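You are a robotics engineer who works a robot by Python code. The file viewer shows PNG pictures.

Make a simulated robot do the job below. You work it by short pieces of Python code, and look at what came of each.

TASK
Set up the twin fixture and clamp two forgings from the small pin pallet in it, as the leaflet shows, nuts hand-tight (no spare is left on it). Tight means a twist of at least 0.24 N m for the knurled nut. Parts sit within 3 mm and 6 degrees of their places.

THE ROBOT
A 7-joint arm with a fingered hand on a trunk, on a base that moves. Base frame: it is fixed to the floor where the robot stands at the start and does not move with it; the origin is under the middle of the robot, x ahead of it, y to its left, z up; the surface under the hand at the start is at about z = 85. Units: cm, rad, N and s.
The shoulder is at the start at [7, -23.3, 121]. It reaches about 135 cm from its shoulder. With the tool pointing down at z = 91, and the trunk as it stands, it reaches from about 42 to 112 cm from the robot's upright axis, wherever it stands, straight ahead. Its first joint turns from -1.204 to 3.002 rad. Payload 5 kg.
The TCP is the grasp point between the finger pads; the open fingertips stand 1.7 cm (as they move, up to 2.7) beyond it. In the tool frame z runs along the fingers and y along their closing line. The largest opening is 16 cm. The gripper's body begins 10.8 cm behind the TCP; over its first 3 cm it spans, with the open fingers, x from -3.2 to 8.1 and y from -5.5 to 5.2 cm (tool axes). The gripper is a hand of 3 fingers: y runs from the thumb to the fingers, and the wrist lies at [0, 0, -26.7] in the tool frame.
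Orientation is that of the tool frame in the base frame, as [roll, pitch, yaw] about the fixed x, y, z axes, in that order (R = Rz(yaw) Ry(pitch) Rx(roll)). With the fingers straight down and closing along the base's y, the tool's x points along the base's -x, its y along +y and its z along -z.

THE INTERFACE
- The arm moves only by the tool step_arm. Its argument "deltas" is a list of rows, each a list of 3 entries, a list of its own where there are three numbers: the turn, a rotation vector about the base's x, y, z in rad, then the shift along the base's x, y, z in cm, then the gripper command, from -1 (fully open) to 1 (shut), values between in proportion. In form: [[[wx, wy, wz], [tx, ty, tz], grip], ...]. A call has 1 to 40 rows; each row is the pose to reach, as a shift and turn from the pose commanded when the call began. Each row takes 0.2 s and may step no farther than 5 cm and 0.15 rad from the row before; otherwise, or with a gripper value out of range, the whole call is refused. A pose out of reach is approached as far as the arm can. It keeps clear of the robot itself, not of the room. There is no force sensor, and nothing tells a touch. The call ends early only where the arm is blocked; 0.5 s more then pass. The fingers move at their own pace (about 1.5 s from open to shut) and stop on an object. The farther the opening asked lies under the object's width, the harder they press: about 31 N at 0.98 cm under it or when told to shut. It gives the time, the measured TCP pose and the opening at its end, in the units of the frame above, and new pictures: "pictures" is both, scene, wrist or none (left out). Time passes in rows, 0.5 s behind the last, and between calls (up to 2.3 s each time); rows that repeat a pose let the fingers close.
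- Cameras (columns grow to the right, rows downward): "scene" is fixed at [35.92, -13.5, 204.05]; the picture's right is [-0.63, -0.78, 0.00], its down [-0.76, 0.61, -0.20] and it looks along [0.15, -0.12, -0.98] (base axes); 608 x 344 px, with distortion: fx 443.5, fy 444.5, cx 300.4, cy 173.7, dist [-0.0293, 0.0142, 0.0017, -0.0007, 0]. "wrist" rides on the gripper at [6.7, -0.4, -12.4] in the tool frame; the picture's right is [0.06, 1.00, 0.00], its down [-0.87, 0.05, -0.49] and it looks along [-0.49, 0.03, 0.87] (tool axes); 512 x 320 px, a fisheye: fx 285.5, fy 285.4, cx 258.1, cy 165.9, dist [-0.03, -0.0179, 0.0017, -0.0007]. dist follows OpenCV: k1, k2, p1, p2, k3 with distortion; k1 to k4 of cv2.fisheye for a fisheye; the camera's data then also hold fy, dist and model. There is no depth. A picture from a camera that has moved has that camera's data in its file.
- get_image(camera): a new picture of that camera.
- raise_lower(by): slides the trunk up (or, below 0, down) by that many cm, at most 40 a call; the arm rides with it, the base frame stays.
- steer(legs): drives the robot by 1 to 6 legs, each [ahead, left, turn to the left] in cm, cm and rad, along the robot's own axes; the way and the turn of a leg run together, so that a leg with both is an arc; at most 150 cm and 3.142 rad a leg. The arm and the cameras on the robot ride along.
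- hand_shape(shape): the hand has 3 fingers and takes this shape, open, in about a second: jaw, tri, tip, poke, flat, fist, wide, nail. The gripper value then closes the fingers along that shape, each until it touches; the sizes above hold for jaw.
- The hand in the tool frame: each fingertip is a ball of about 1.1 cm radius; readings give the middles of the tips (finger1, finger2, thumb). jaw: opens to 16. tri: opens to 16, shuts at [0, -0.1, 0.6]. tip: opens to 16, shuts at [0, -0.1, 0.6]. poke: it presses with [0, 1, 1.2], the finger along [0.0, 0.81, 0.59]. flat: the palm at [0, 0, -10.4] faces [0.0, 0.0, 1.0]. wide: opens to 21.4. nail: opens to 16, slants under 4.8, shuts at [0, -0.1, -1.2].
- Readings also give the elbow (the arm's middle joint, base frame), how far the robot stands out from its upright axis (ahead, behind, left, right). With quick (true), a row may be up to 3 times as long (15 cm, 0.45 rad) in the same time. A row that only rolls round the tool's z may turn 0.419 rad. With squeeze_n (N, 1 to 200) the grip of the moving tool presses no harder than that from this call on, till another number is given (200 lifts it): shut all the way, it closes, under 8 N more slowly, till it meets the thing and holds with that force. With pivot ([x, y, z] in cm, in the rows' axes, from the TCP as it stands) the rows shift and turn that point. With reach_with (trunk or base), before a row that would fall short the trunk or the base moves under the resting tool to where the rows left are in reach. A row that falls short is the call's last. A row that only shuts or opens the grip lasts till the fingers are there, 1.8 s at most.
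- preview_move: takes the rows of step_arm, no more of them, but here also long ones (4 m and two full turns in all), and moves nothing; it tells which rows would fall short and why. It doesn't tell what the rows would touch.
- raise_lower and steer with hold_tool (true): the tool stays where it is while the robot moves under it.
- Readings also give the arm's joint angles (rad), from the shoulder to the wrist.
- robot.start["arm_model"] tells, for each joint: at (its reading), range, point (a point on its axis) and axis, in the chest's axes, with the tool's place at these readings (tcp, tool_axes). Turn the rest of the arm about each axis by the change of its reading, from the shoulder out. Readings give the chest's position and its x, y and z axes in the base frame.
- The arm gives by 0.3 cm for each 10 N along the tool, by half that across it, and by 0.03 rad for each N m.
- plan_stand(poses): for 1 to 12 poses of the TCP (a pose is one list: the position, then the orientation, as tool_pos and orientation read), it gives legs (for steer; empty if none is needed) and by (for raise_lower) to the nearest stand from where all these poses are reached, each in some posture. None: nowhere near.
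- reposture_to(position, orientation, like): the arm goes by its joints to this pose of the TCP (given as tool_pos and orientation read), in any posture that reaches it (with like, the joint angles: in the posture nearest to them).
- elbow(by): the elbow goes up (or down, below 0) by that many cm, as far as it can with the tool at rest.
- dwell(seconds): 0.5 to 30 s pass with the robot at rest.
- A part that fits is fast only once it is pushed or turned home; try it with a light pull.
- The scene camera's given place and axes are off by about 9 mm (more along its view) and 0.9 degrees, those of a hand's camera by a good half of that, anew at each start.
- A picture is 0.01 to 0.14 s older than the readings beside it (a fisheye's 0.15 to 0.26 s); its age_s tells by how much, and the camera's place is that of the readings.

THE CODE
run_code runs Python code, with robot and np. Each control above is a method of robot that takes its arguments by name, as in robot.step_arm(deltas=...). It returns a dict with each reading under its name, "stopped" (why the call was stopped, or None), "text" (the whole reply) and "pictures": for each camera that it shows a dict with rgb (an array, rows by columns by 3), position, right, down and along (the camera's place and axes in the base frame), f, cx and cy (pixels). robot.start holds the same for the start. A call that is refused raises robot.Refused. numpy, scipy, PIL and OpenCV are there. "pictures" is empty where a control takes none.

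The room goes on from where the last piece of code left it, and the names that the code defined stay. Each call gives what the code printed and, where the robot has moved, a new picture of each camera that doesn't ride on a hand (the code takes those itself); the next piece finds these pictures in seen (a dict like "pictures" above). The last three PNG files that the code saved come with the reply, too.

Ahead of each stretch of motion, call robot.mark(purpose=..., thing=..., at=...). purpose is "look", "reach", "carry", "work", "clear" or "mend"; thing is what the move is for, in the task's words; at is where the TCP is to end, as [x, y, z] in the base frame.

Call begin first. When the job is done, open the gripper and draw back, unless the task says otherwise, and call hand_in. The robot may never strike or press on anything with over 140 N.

Request:
begin()

```text
The code runs in /workdir/runs/start0.
clock: 0.0
tool_pos: [61.9, -50.7, 117.41]
orientation: [-3.141, -0.001, -3.141]
gripper_width: 15.99
shape: jaw
fingertips: [[1.46, 9.05, 0.72], [-1.49, 8.99, 0.69], [0.03, -9.18, 0.51]]
joint angles: [-0.211, 2.381, 0.272, 1.936, -1.206, 0.709, 0.705]
elbow: [19.11, -61.26, 160.51]
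trunk travel left (down, up): [-60.0, 34.0]
robot x, y, heading: [-0.11, -0.25, 0.004]
stands out: [68.4, 28.0, 28.0, 72.1]
chest position: [0.33, -0.65, 120.94]
chest axes: [[1.0, 0.0, -0.0028], [0.0, 1.0, 0.005], [0.0028, -0.005, 1.0]]
at 0 s; pictures: scene
```

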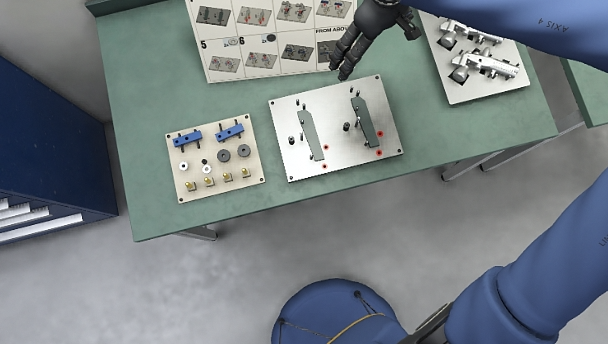

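```python
import cv2, json
from PIL import Image
print({k:(v if k!='pictures' else {c:{kk:vv for kk,vv in d.items() if kk!='rgb'} for c,d in v.items()}) for k,v in robot.start.items()})
r=robot.get_image(camera='wrist')
print(r.keys())
w=r['pictures']['wrist']
print({k:v for k,v in w.items() if k!='rgb'})
s=robot.get_image(camera='scene')['pictures']['scene']
Image.fromarray(s['rgb']).resize((1824,1032),Image.LANCZOS).save('s.png')
Image.fromarray(w['rgb']).resize((1536,960),Image.LANCZOS).save('w.png')
```

```text
{'stopped': None, 'text': 'clock: 0.0\ntool_pos: [61.9, -50.7, 117.41]\norientation: [-3.141, -0.001, -3.141]\ngripper_width: 15.99\nshape: jaw\nfingertips: [[1.46, 9.05, 0.72], [-1.49, 8.99, 0.69], [0.03, -9.18, 0.51]]\njoint angles: [-0.211, 2.381, 0.272, 1.936, -1.206, 0.709, 0.705]\nelbow: [19.11, -61.26, 160.51]\ntrunk travel left (down, up): [-60.0, 34.0]\nrobot x, y, heading: [-0.11, -0.25, 0.004]\nstands out: [68.4, 28.0, 28.0, 72.1]\nchest position: [0.33, -0.65, 120.94]\nchest axes: [[1.0, 0.0, -0.0028], [0.0, 1.0, 0.005], [0.0028, -0.005, 1.0]]', 'clock': 0.0, 'tool_pos': [61.9, -50.7, 117.41], 'orientation': [-3.141, -0.001, -3.141], 'gripper_width': 15.99, 'shape': 'jaw', 'fingertips': [[1.46, 9.05, 0.72], [-1.49, 8.99, 0.69], [0.03, -9.18, 0.51]], 'joint angles': [-0.211, 2.381, 0.272, 1.936, -1.206, 0.709, 0.705], 'elbow': [19.11, -61.26, 160.51], 'trunk travel left (down, up)': [-60.0, 34.0], 'robot x, y, heading': [-0.11, -0.25, 0.004], 'stands out': [68.4, 28.0, 28.0, 72.1], 'chest position': [0.33, -0.65, 120.94], 'chest axes': [[1.0, 0.0, -0.0028], [0.0, 1.0, 0.005], [0.0028, -0.005, 1.0]], 'pictures': {'scene': {'position': array([ 35.92, -13.5 , 204.05]), 'right': array([-0.6259, -0.7799,  0.    ]), 'down': array([-0.7644,  0.6134, -0.1986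]), 'along': array([ 0.1549, -0.1243, -0.9801]), 'f': 443.5, 'cx': 300.4, 'cy': 173.7, 'fy': 444.5, 'dist': array([-0.0293,  0.0142,  0.0017, -0.0007,  0.    ]), 'model': 'radial', 'age_s': 0.087}, 'wrist': {'position': array([ 55.44, -51.22, 129.84]), 'right': array([-6.260e-02,  9.981e-01,  9.000e-04]), 'down': array([0.8696, 0.0541, 0.4907]), 'along': array([ 0.4897,  0.0315, -0.8713]), 'f': 285.5, 'cx': 258.1, 'cy': 165.9, 'fy': 285.4, 'dist': array([-0.03  , -0.0179,  0.0017, -0.0007]), 'model': 'fisheye', 'age_s': 0.215}}, 'arm_model': {'at': [-0.21118, 2.37993, 0.27245, 1.9347, -1.2062, 0.70843, 0.70494], 'range': [[-1.15192, 2.96706], [-0.40143, 2.56563], [-2.56563, 2.56563], [0.03491, 2.51327], [-1.46608, 1.46608], [-2.00713, 2.00713], [-3.00197, 3.00197]], 'point': [[6.66, -13.92, 0.14], [6.66, -22.71, 0.19], [9.18, -34.28, 12.17], [18.76, -60.54, 40.07], [57.22, -44.62, 31.08], [61.23, -49.35, 23.98], [61.25, -49.4, 18.48]], 'axis': [[0.0, -1.0, 0.005], [-0.9784, 0.0011, 0.2069], [0.1497, -0.6866, 0.7115], [-0.1257, 0.7005, 0.7025], [0.489, -0.5724, 0.6583], [0.7617, 0.648, -0.0023], [0.0047, -0.0092, -0.9999]], 'slides': [False, False, False, False, False, False, False], 'tcp': [61.35, -49.6, -2.69], 'tool_axes': [[-1.0, 0.0, -0.0047], [0.0001, 1.0, -0.0092], [0.0047, -0.0092, -0.9999]]}}
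dict_keys(['stopped', 'text', 'taken', 'pictures'])
{'position': array([ 55.44, -51.22, 129.84]), 'right': array([-6.260e-02,  9.981e-01,  9.000e-04]), 'down': array([0.8696, 0.0541, 0.4907]), 'along': array([ 0.4897,  0.0315, -0.8713]), 'f': 285.5, 'cx': 258.1, 'cy': 165.9, 'fy': 285.4, 'dist': array([-0.03  , -0.0179,  0.0017, -0.0007]), 'model': 'fisheye', 'age_s': 0.215}
at 0 s; pictures: s.png, w.png
```

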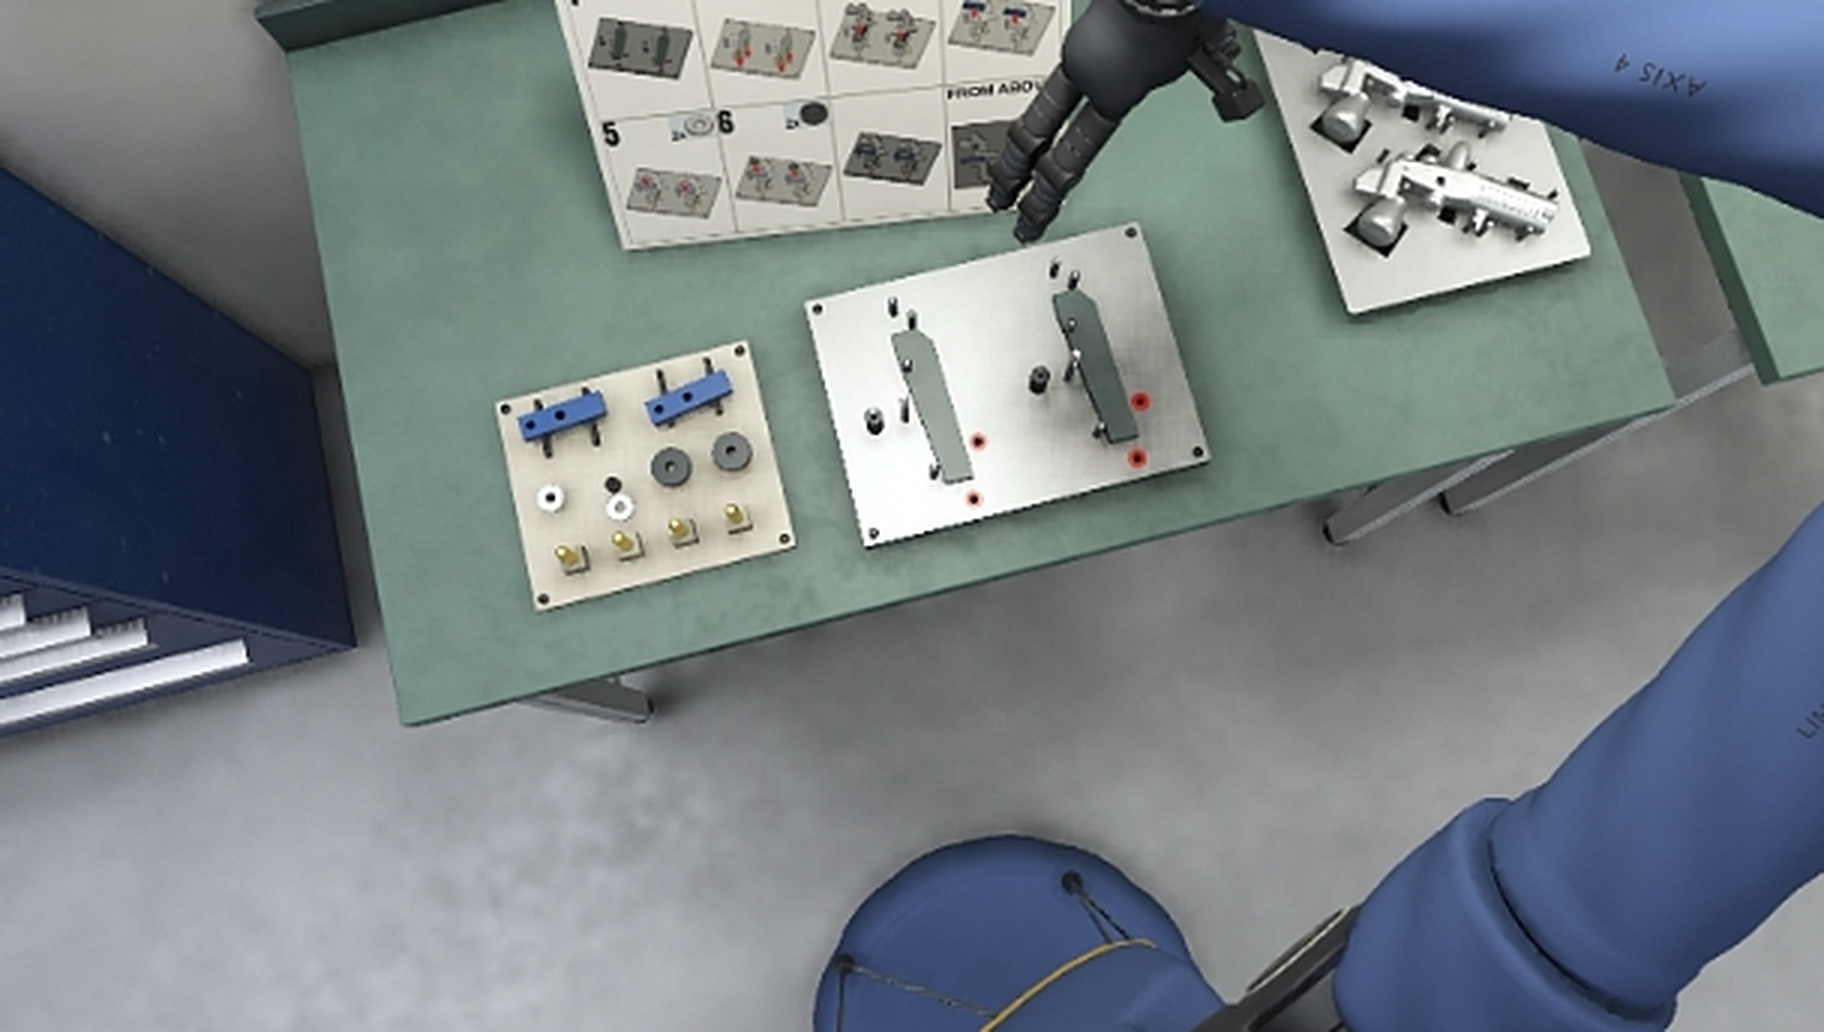

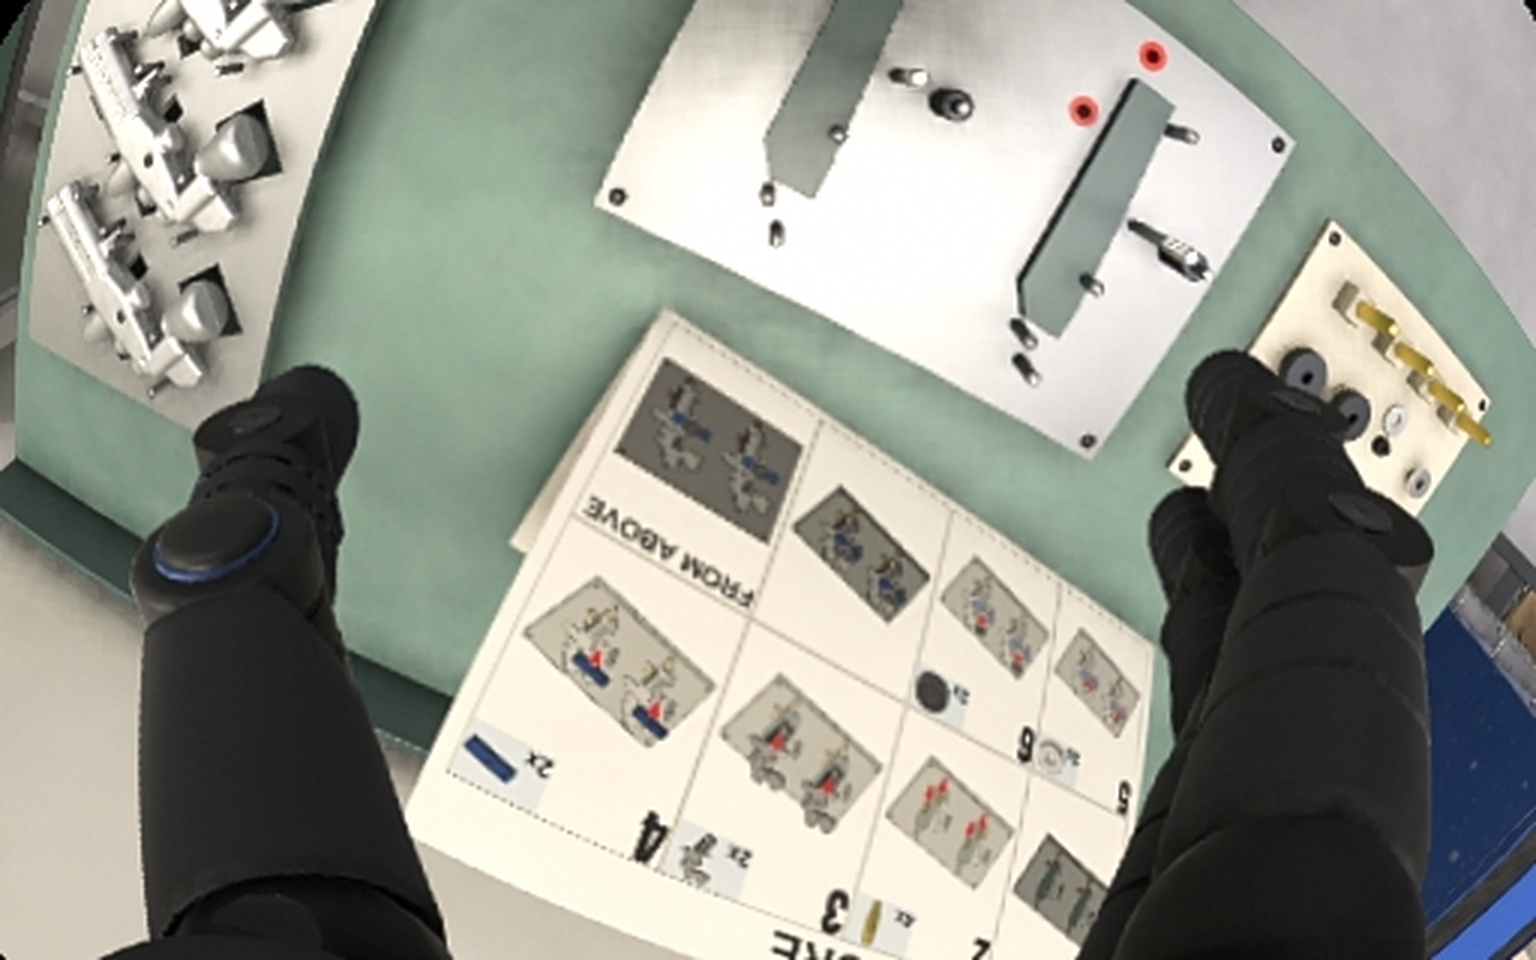

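```python
from scipy.spatial.transform import Rotation as Rot
def proj(cam,P):
    P=np.atleast_2d(np.array(P,float))
    d=P-np.array(cam['position'])
    x=d@cam['right']; y=d@cam['down']; z=d@cam['along']
    k=cam['dist']
    if cam['model']=='fisheye':
        r=np.hypot(x,y); th=np.arctan2(r,z)
        td=th*(1+k[0]*th**2+k[1]*th**4+k[2]*th**6+k[3]*th**8)
        sc=td/np.maximum(r,1e-9)
        u=x*sc; v=y*sc
    else:
        a=x/z;b=y/z;r2=a*a+b*b
        rad=1+k[0]*r2+k[1]*r2**2+k[4]*r2**3
        u=a*rad+2*k[2]*a*b+k[3]*(r2+2*a*a); v=b*rad+k[2]*(r2+2*b*b)+2*k[3]*a*b
    return np.stack([cam['f']*u+cam['cx'],cam['fy']*v+cam['cy']],-1)
def ray(cam,uv):
    uv=np.atleast_2d(np.array(uv,float))
    u=(uv[:,0]-cam['cx'])/cam['f']; v=(uv[:,1]-cam['cy'])/cam['fy']; k=cam['dist']
    if cam['model']=='fisheye':
        td=np.hypot(u,v); th=td.copy()
        for _ in range(30):
            th=td/(1+k[0]*th**2+k[1]*th**4+k[2]*th**6+k[3]*th**8)
        sc=np.sin(th)/np.maximum(td,1e-9)
        d=np.stack([u*sc,v*sc,np.cos(th)],-1)
    else:
        a=u.copy();b=v.copy()
        for _ in range(30):
            r2=a*a+b*b; rad=1+k[0]*r2+k[1]*r2**2+k[4]*r2**3
            a=(u-(2*k[2]*a*b+k[3]*(r2+2*a*a)))/rad; b=(v-(k[2]*(r2+2*b*b)+2*k[3]*a*b))/rad
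        d=np.stack([a,b,np.ones_like(a)],-1); d/=np.linalg.norm(d,axis=1,keepdims=True)
    return d@np.stack([cam['right'],cam['down'],cam['along']])
def onz(cam,uv,z):
    d=ray(cam,uv); p=np.array(cam['position']); t=(z-p[2])/d[:,2]
    return p+d*t[:,None]
def tri(obs):
    A=np.zeros((3,3));b=np.zeros(3)
    for cam,uv in obs:
        d=ray(cam,uv)[0]; M=np.eye(3)-np.outer(d,d); A+=M; b+=M@np.array(cam['position'])
    P=np.linalg.solve(A,b)
    return P,[np.round(proj(c,P)[0]-np.array(uv),1) for c,uv in obs]
def crop(cam,x0,y0,x1,y1,sc=6,name=None,grid=True,rot=0,gamma=1.0,marks=None):
    im=cam['rgb'] if isinstance(cam,dict) else cam
    W=int((x1-x0)*sc);H=int((y1-y0)*sc)
    M=np.array([[1/sc,0,x0],[0,1/sc,y0]],float)
    o=cv2.warpAffine(im,M,(W,H),flags=cv2.INTER_CUBIC|cv2.WARP_INVERSE_MAP)
    if gamma!=1.0: o=(255*(o/255.)**gamma).astype(np.uint8)
    o=np.ascontiguousarray(o)
    if grid:
        st=10 if sc>=5 else 20
        for x in range(int(np.ceil(x0/st))*st,int(x1),st):
            X=int((x-x0)*sc); cv2.line(o,(X,0),(X,8),(255,0,255),1); cv2.putText(o,str(x),(X-12,20),0,0.38,(255,0,255),1)
            for y in range(int(np.ceil(y0/st))*st,int(y1),st):
                Y=int((y-y0)*sc); cv2.circle(o,(X,Y),1,(255,0,255),-1)
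        for y in range(int(np.ceil(y0/st))*st,int(y1),st):
            Y=int((y-y0)*sc); cv2.line(o,(0,Y),(8,Y),(255,0,255),1); cv2.putText(o,str(y),(10,Y+4),0,0.38,(255,0,255),1)
    if marks is not None:
        for m in np.atleast_2d(marks):
            cv2.drawMarker(o,(int(round((m[0]-x0)*sc)),int(round((m[1]-y0)*sc))),(0,255,255),cv2.MARKER_CROSS,9,1)
    if rot: o=np.rot90(o,rot)
    if name: Image.fromarray(o).save(name)
    return o
S0=s;W0=w
crop(w,125,95,395,320,6,'a.png',grid=False,rot=2)
crop(s,180,0,370,90,9,'b.png',grid=False)
crop(s,155,65,415,210,7,'c.png')
```

```text
at 0 s; pictures: a.png, b.png, c.png
```

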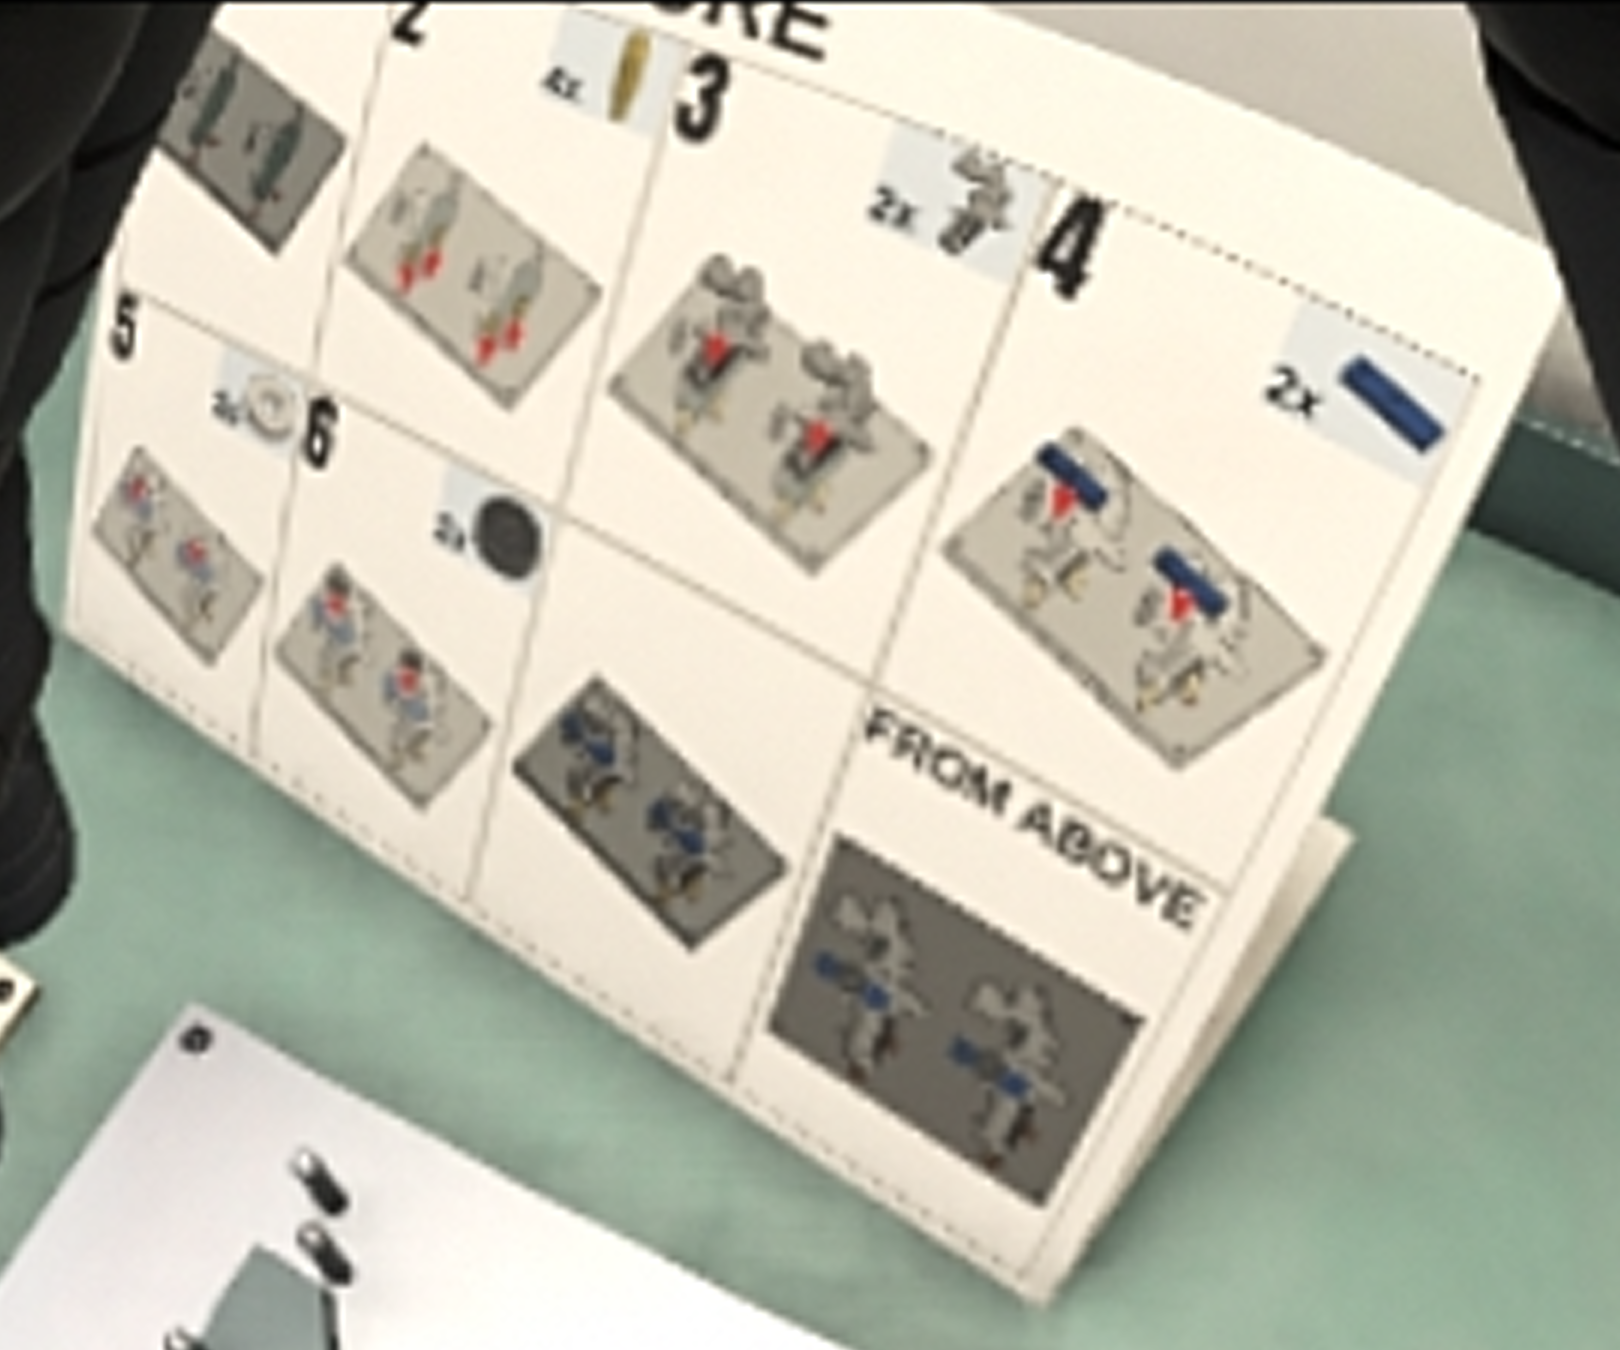

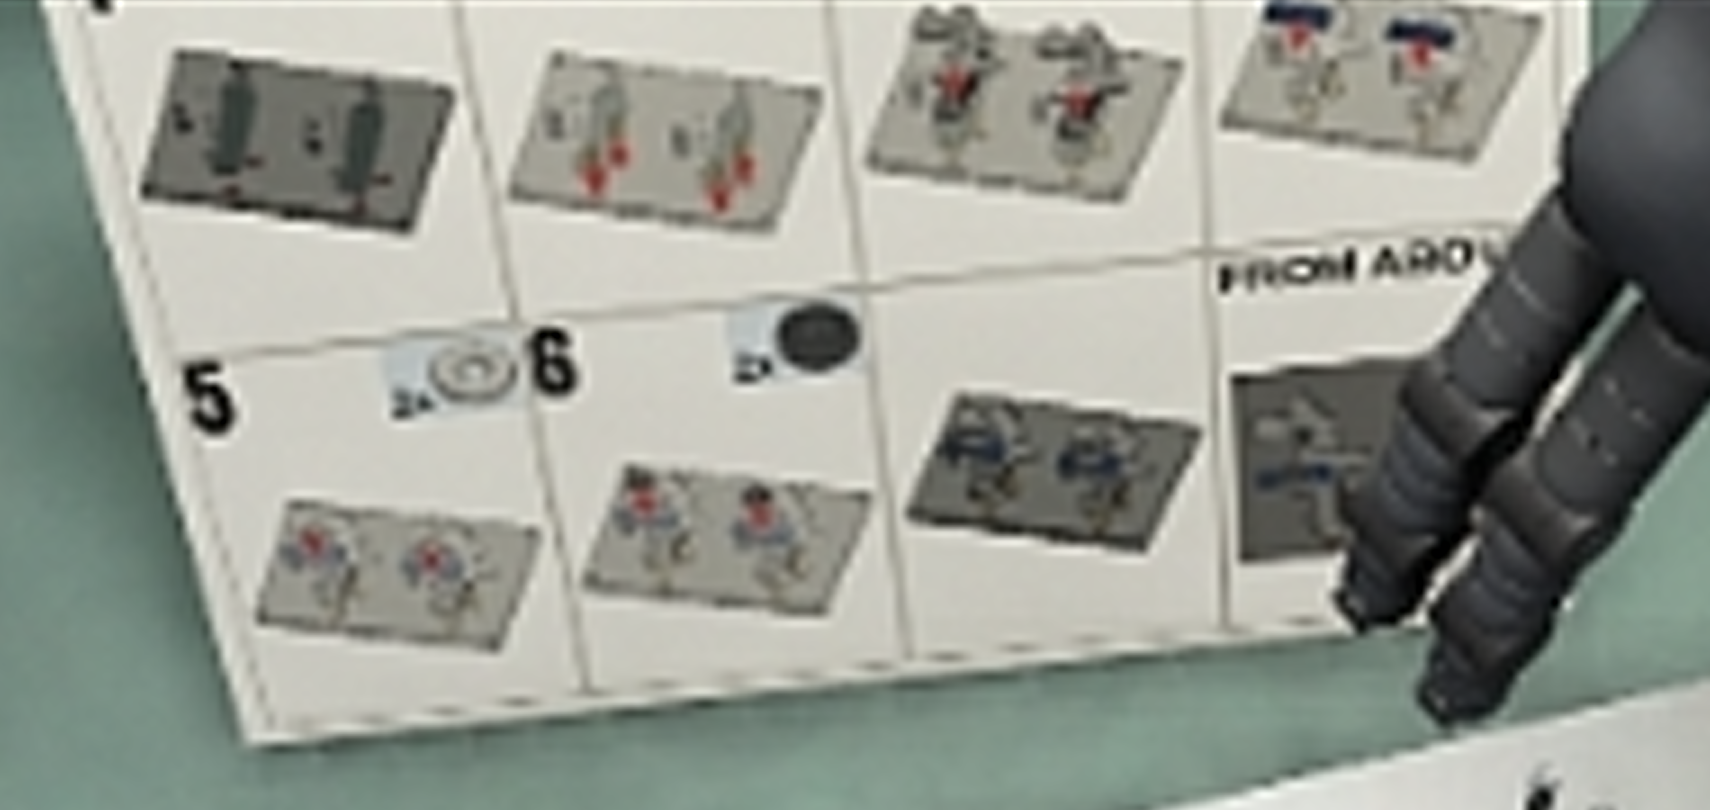

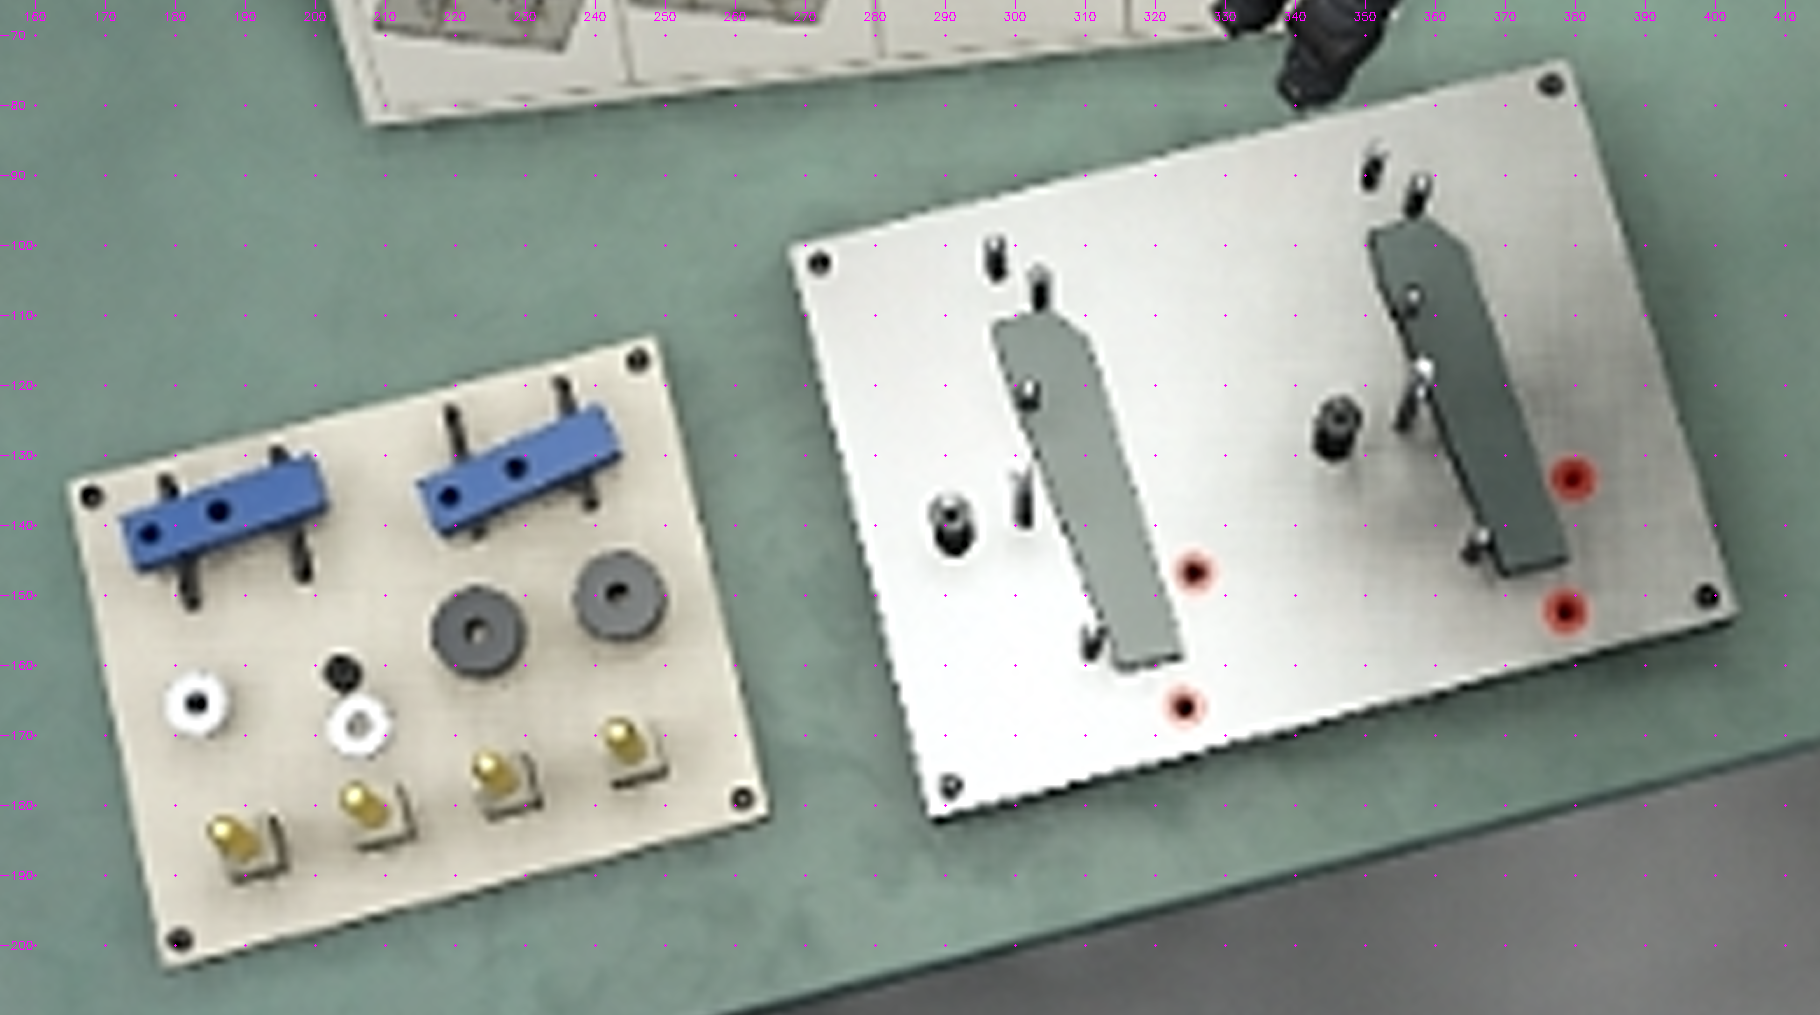

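```python
crop(s,410,0,545,115,11,'a.png')
crop(w,0,0,140,150,9,'b.png')
crop(w,190,0,512,180,5.5,'c.png')
```

```text
at 0 s; pictures: a.png, b.png, c.png
```

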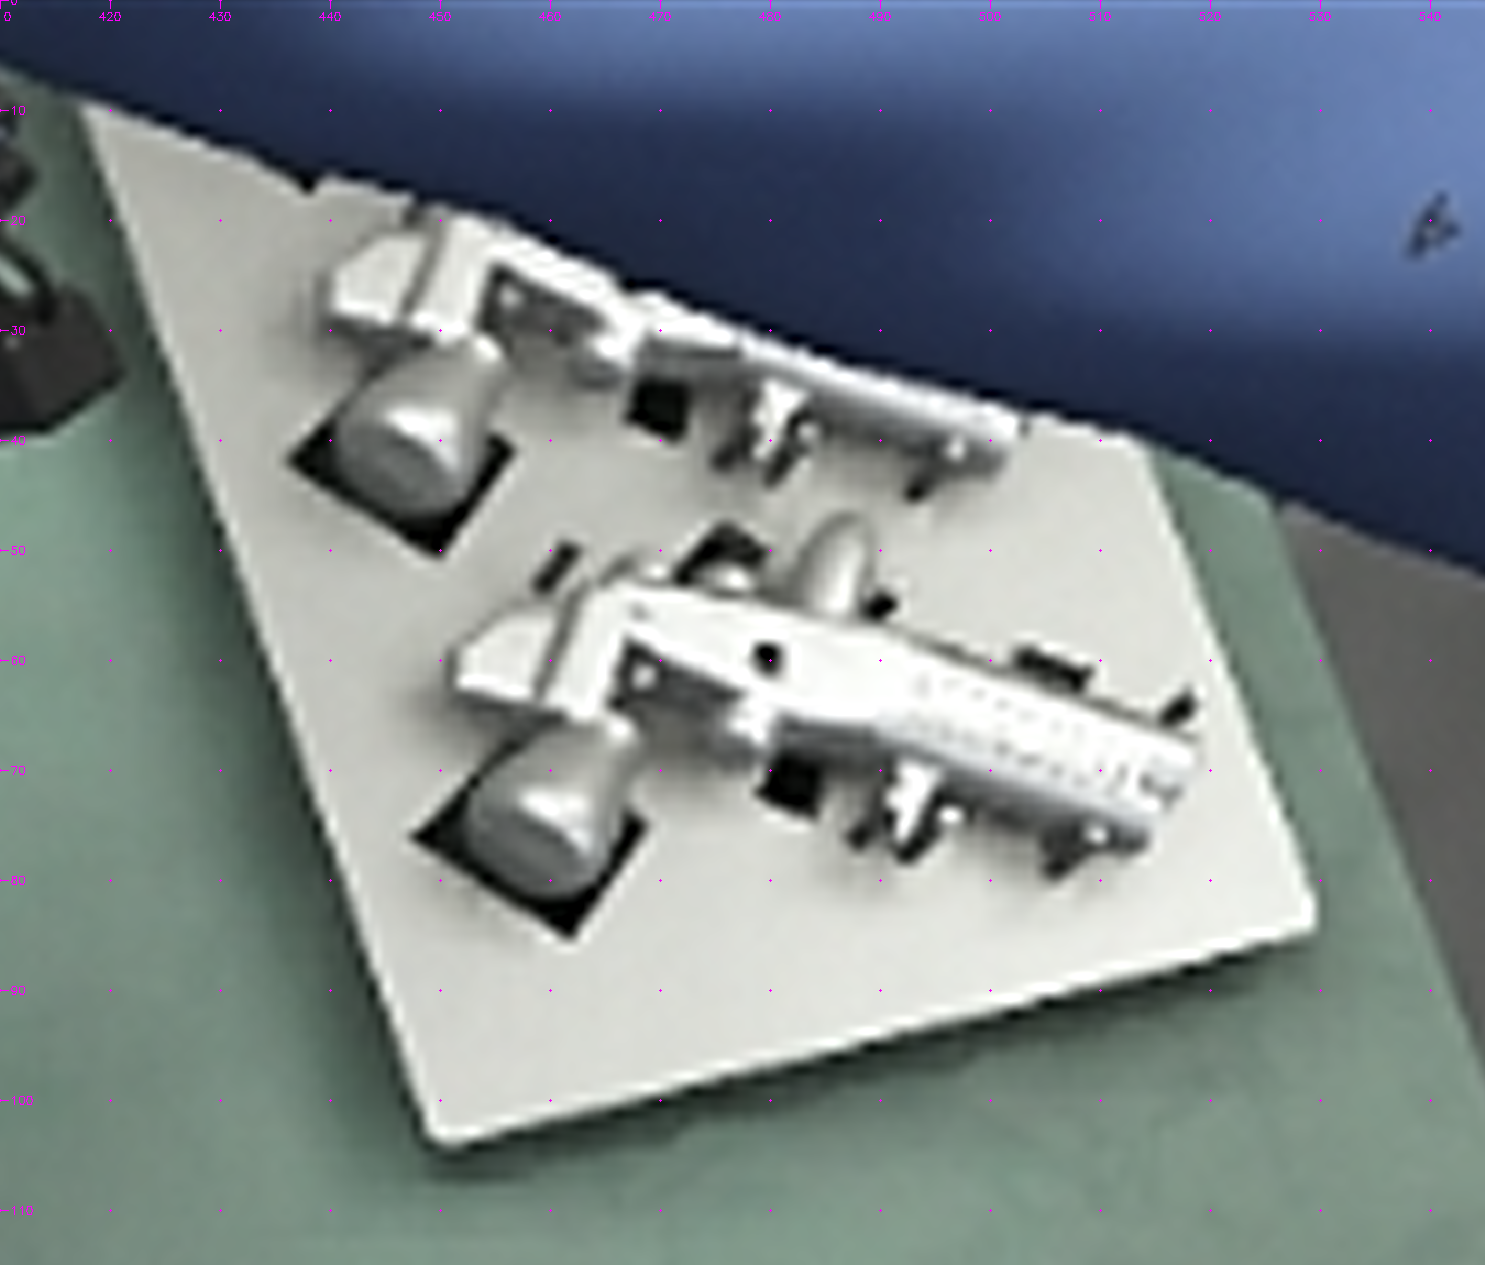

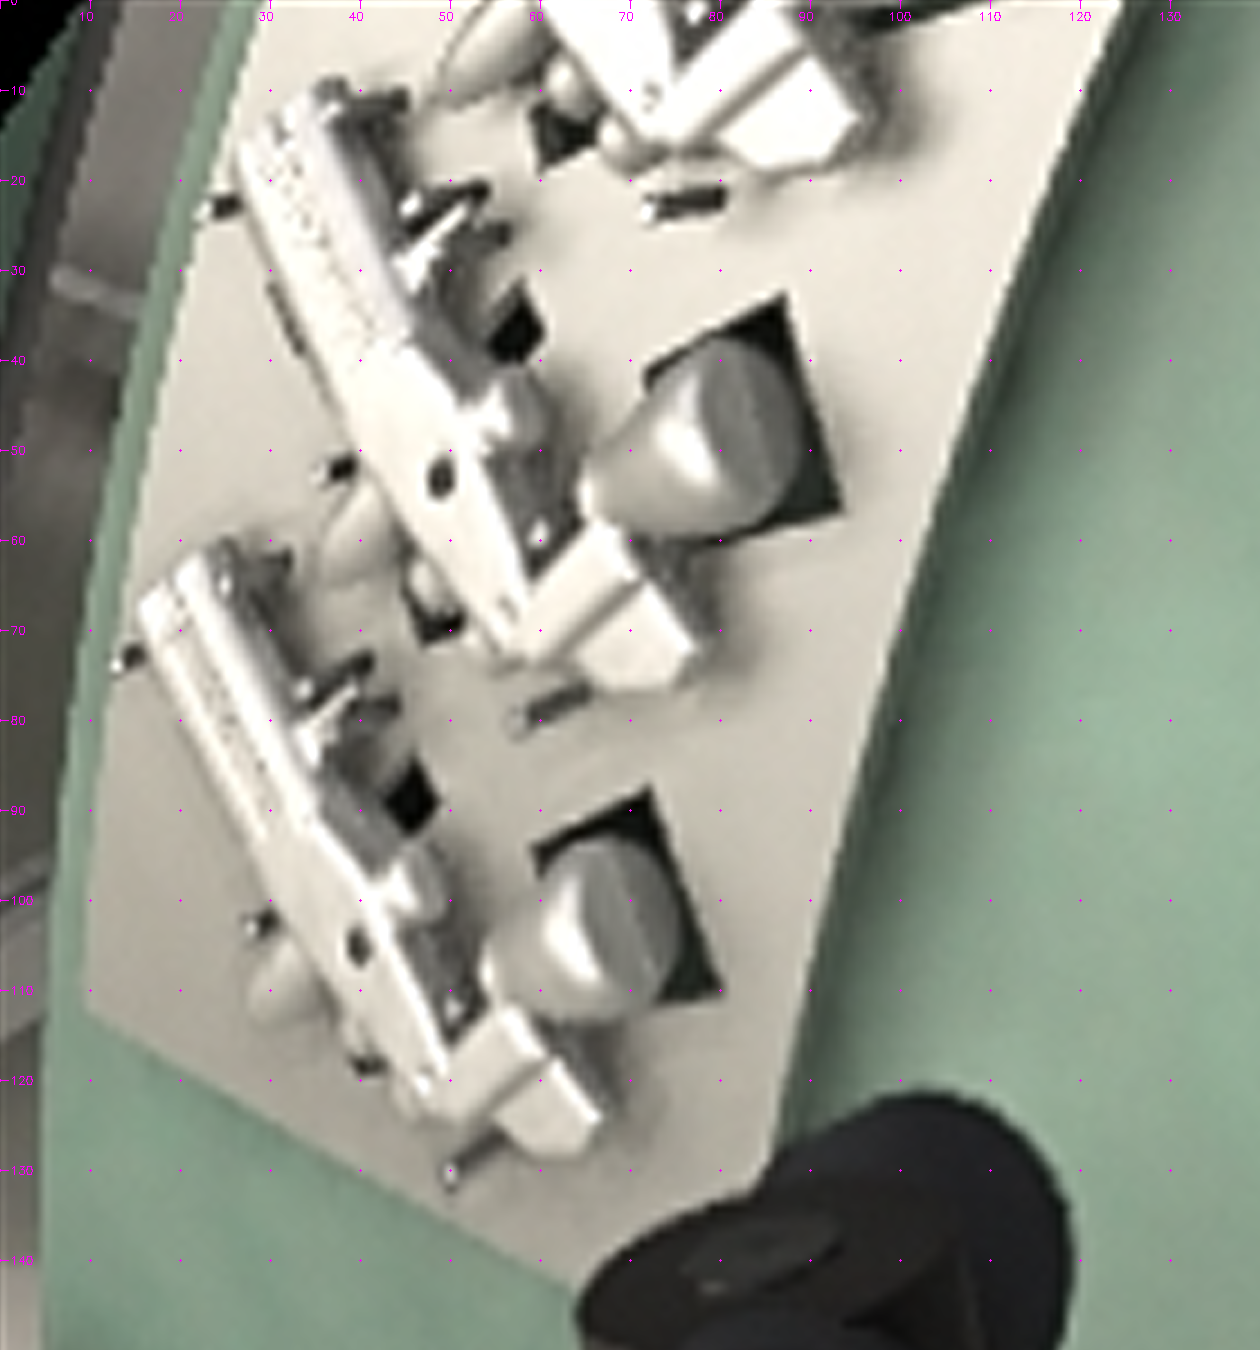

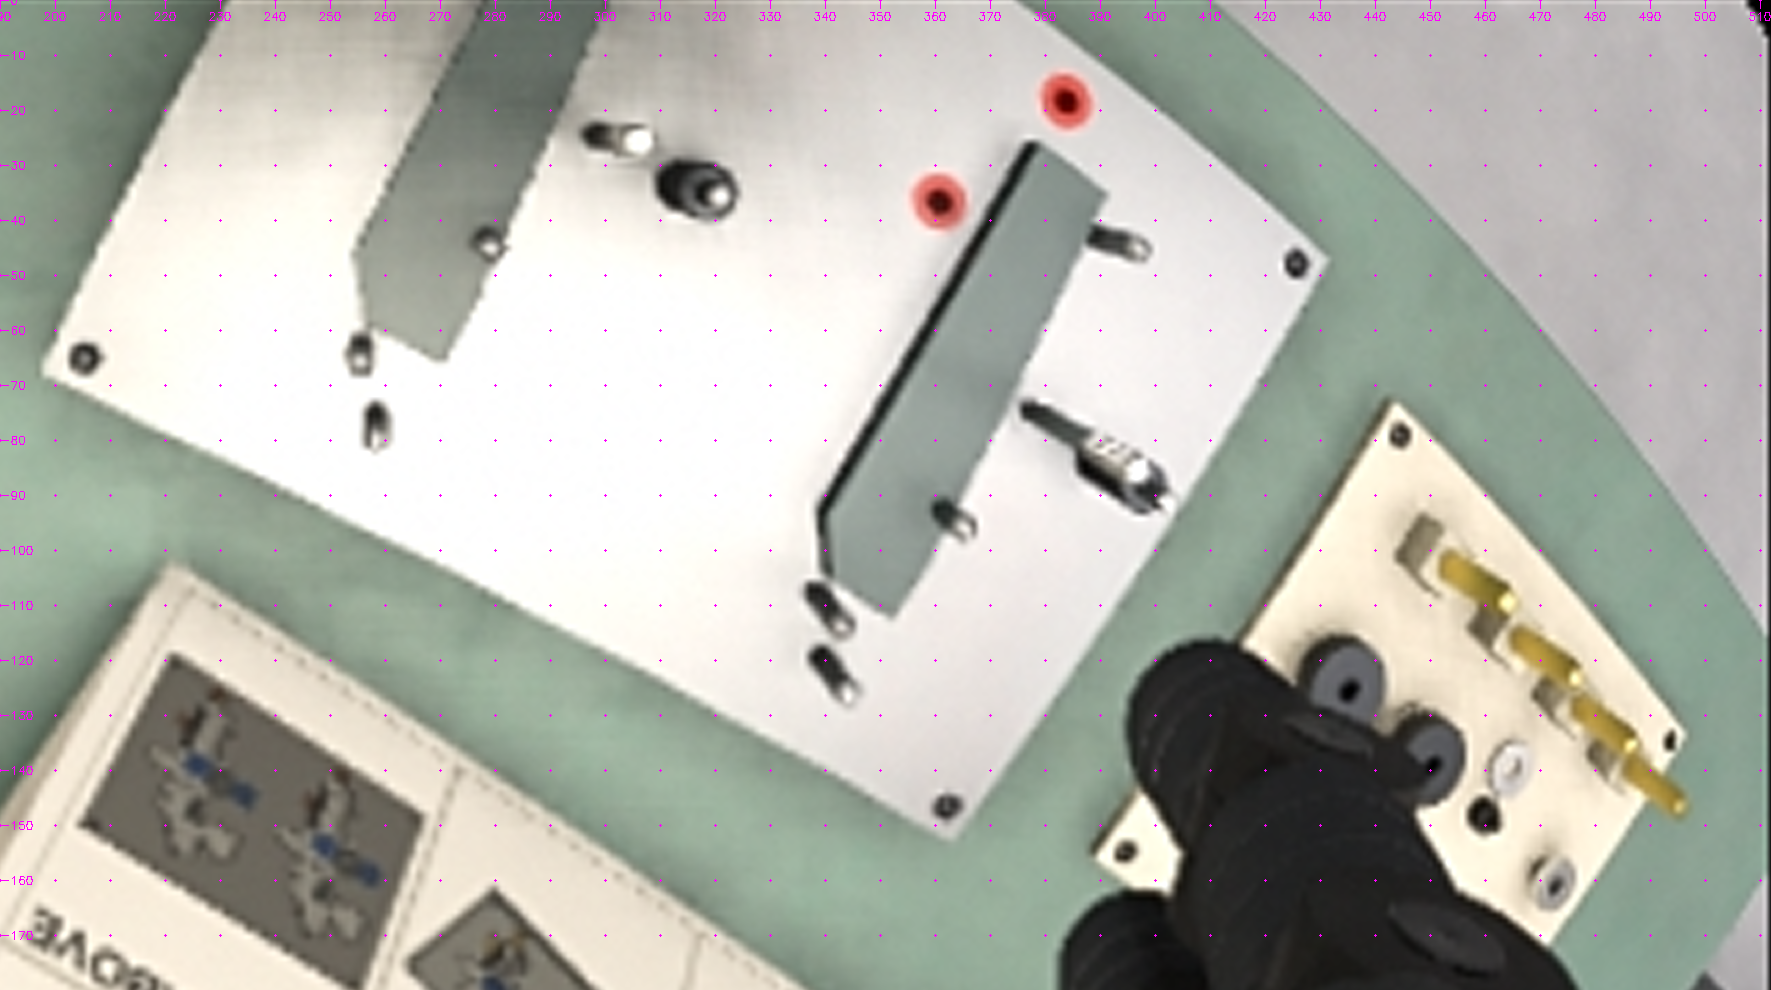

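```python
np.set_printoptions(precision=2,suppress=True,linewidth=160)
L={'F_farR':((376.6,77.0),(205.3,65.0)),'F_farL':((272.0,102.5),(362.3,146.5)),'F_nearL':((290.7,177.2),(425.6,47.8)),
'hA1':((324.2,165.9),(383.8,18.4)),'hA2':((325.6,146.6),(360.8,36.6)),'K_nearR':((261,179),(444.5,79.1)),'K_farR':((246.1,116.4),(394.6,154.7)),'K_nearL':((180.7,199.3),(493.6,134.6)),
'nutR':((243.2,149.6),(435.2,125.3)),'nutL':((223.0,155.2),(450.3,138.8)),'wpost':((203.8,161.1),(460,148.2)),'w1':((183,165.4),(472.7,161)),'w2':((206.2,168.5),(464.8,139.5)),
'pin4':((243.2,169.8),(464.3,109.5)),'pin1':((186.8,183.5),(495.6,146.5)),'studA':((301.2,132.5),(397,85.5)),'studB':((358.5,117.7),(306,25.5)),'heelB':((346.5,124.3),(320,35.3)),
'f2hole':((466.5,26.0),(49,53)),'palC':((449.5,104),(125,0))}
for k,(a,b) in L.items():
    P,e=tri([(s,a),(w,b)]); print(k,P,e)
def topview(cam,z,x0,x1,y0,y1,sc=20,name=None,ang=0,org=(0,0),gamma=1.0,st=2,marks=None):
    # picture: up = +X, left = +Y  (X,Y in frame turned by ang about org)
    H=int((x1-x0)*sc);W=int((y1-y0)*sc)
    X=x1-(np.arange(H))/sc; Y=y1-(np.arange(W))/sc
    XX,YY=np.meshgrid(X,Y,indexing='ij')
    c,s_=np.cos(ang),np.sin(ang)
    P=np.stack([org[0]+c*XX-s_*YY,org[1]+s_*XX+c*YY,np.full_like(XX,z)],-1).reshape(-1,3)
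    uv=proj(cam,P).reshape(H,W,2).astype(np.float32)
    o=cv2.remap(cam['rgb'],uv[...,0],uv[...,1],cv2.INTER_CUBIC)
    if gamma!=1.0: o=(255*(o/255.)**gamma).astype(np.uint8)
    if st:
      for x in np.arange(np.ceil(x0/st)*st,x1,st):
        cv2.putText(o,'%g'%x,(2,int((x1-x)*sc)+4),0,0.38,(255,0,255),1)
        for y in np.arange(np.ceil(y0/st)*st,y1,st):
            cv2.circle(o,(int(round((y1-y)*sc)),int(round((x1-x)*sc))),1,(255,0,255),-1)
      for y in np.arange(np.ceil(y0/st)*st,y1,st):
        cv2.putText(o,'%g'%y,(int((y1-y)*sc)-10,12),0,0.38,(255,0,255),1)
    if marks is not None:
        for m in np.atleast_2d(marks):
            cv2.drawMarker(o,(int(round((y1-m[1])*sc)),int(round((x1-m[0])*sc))),(0,255,255),cv2.MARKER_CROSS,11,1)
    if name: Image.fromarray(o).save(name)
    return o
topview(s,86,20,100,-100,20,13,'a.png',st=5)
topview(w,86,20,100,-100,20,13,'b.png',st=5)
```

```text
F_farR [ 59.66 -56.22 101.92] [array([-1.4, -1. ]), array([-1., -4.])]
F_farL [ 73.04 -33.86  91.59] [array([0.9, 1.8]), array([-0.8,  3.3])]
F_nearL [ 54.96 -25.32  90.26] [array([-0.6, -0.5]), array([-0.2, -1.2])]
hA1 [ 51.97 -33.83  90.98] [array([-1.5, -1. ]), array([-0.8, -3.1])]
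hA2 [ 55.51 -37.31  91.79] [array([-1.1, -0.8]), array([-0.5, -2.5])]
K_nearR [ 59.53 -19.09  88.87] [array([-0.,  0.]), array([-0., -0.])]
K_farR [ 74.95 -26.32  89.61] [array([0.9, 1.8]), array([-0.8,  3. ])]
K_nearL [68.4   0.77 87.92] [array([0.7, 1. ]), array([-0.2,  1.4])]
nutR [ 67.97 -20.14  90.73] [array([0.7, 1. ]), array([-0.3,  1.9])]
nutL [ 70.23 -15.07  90.24] [array([0.7, 1.1]), array([-0.3,  1.9])]
wpost [ 72.5  -10.11  88.78] [array([0.9, 1.4]), array([-0.4,  2.1])]
w1 [74.84 -5.11 89.22] [array([0.9, 1.6]), array([-0.5,  2.2])]
w2 [70.52 -9.43 88.7 ] [array([0.9, 1.3]), array([-0.3,  2. ])]
pin4 [ 63.19 -16.78  93.6 ] [array([0.2, 0.3]), array([-0.1,  0.5])]
pin1 [69.25 -3.42 92.97] [array([0.8, 1.1]), array([-0.3,  1.7])]
studA [ 60.82 -33.65  97.89] [array([-0.3, -0.3]), array([-0. , -0.8])]
studB [ 54.93 -46.48  99.87] [array([-2.1, -1.2]), array([-1.6, -5.2])]
heelB [ 56.01 -44.11  96.48] [array([-1.5, -1. ]), array([-0.9, -3.8])]
f2hole [  59.85 -101.33   74.5 ] [array([0.1, 3.3]), array([-2.1,  3.7])]
palC [ 46.83 -94.59  43.3 ] [array([-2.1,  1.5]), array([-2.7,  0.1])]
at 0 s; pictures: a.png, b.png
```

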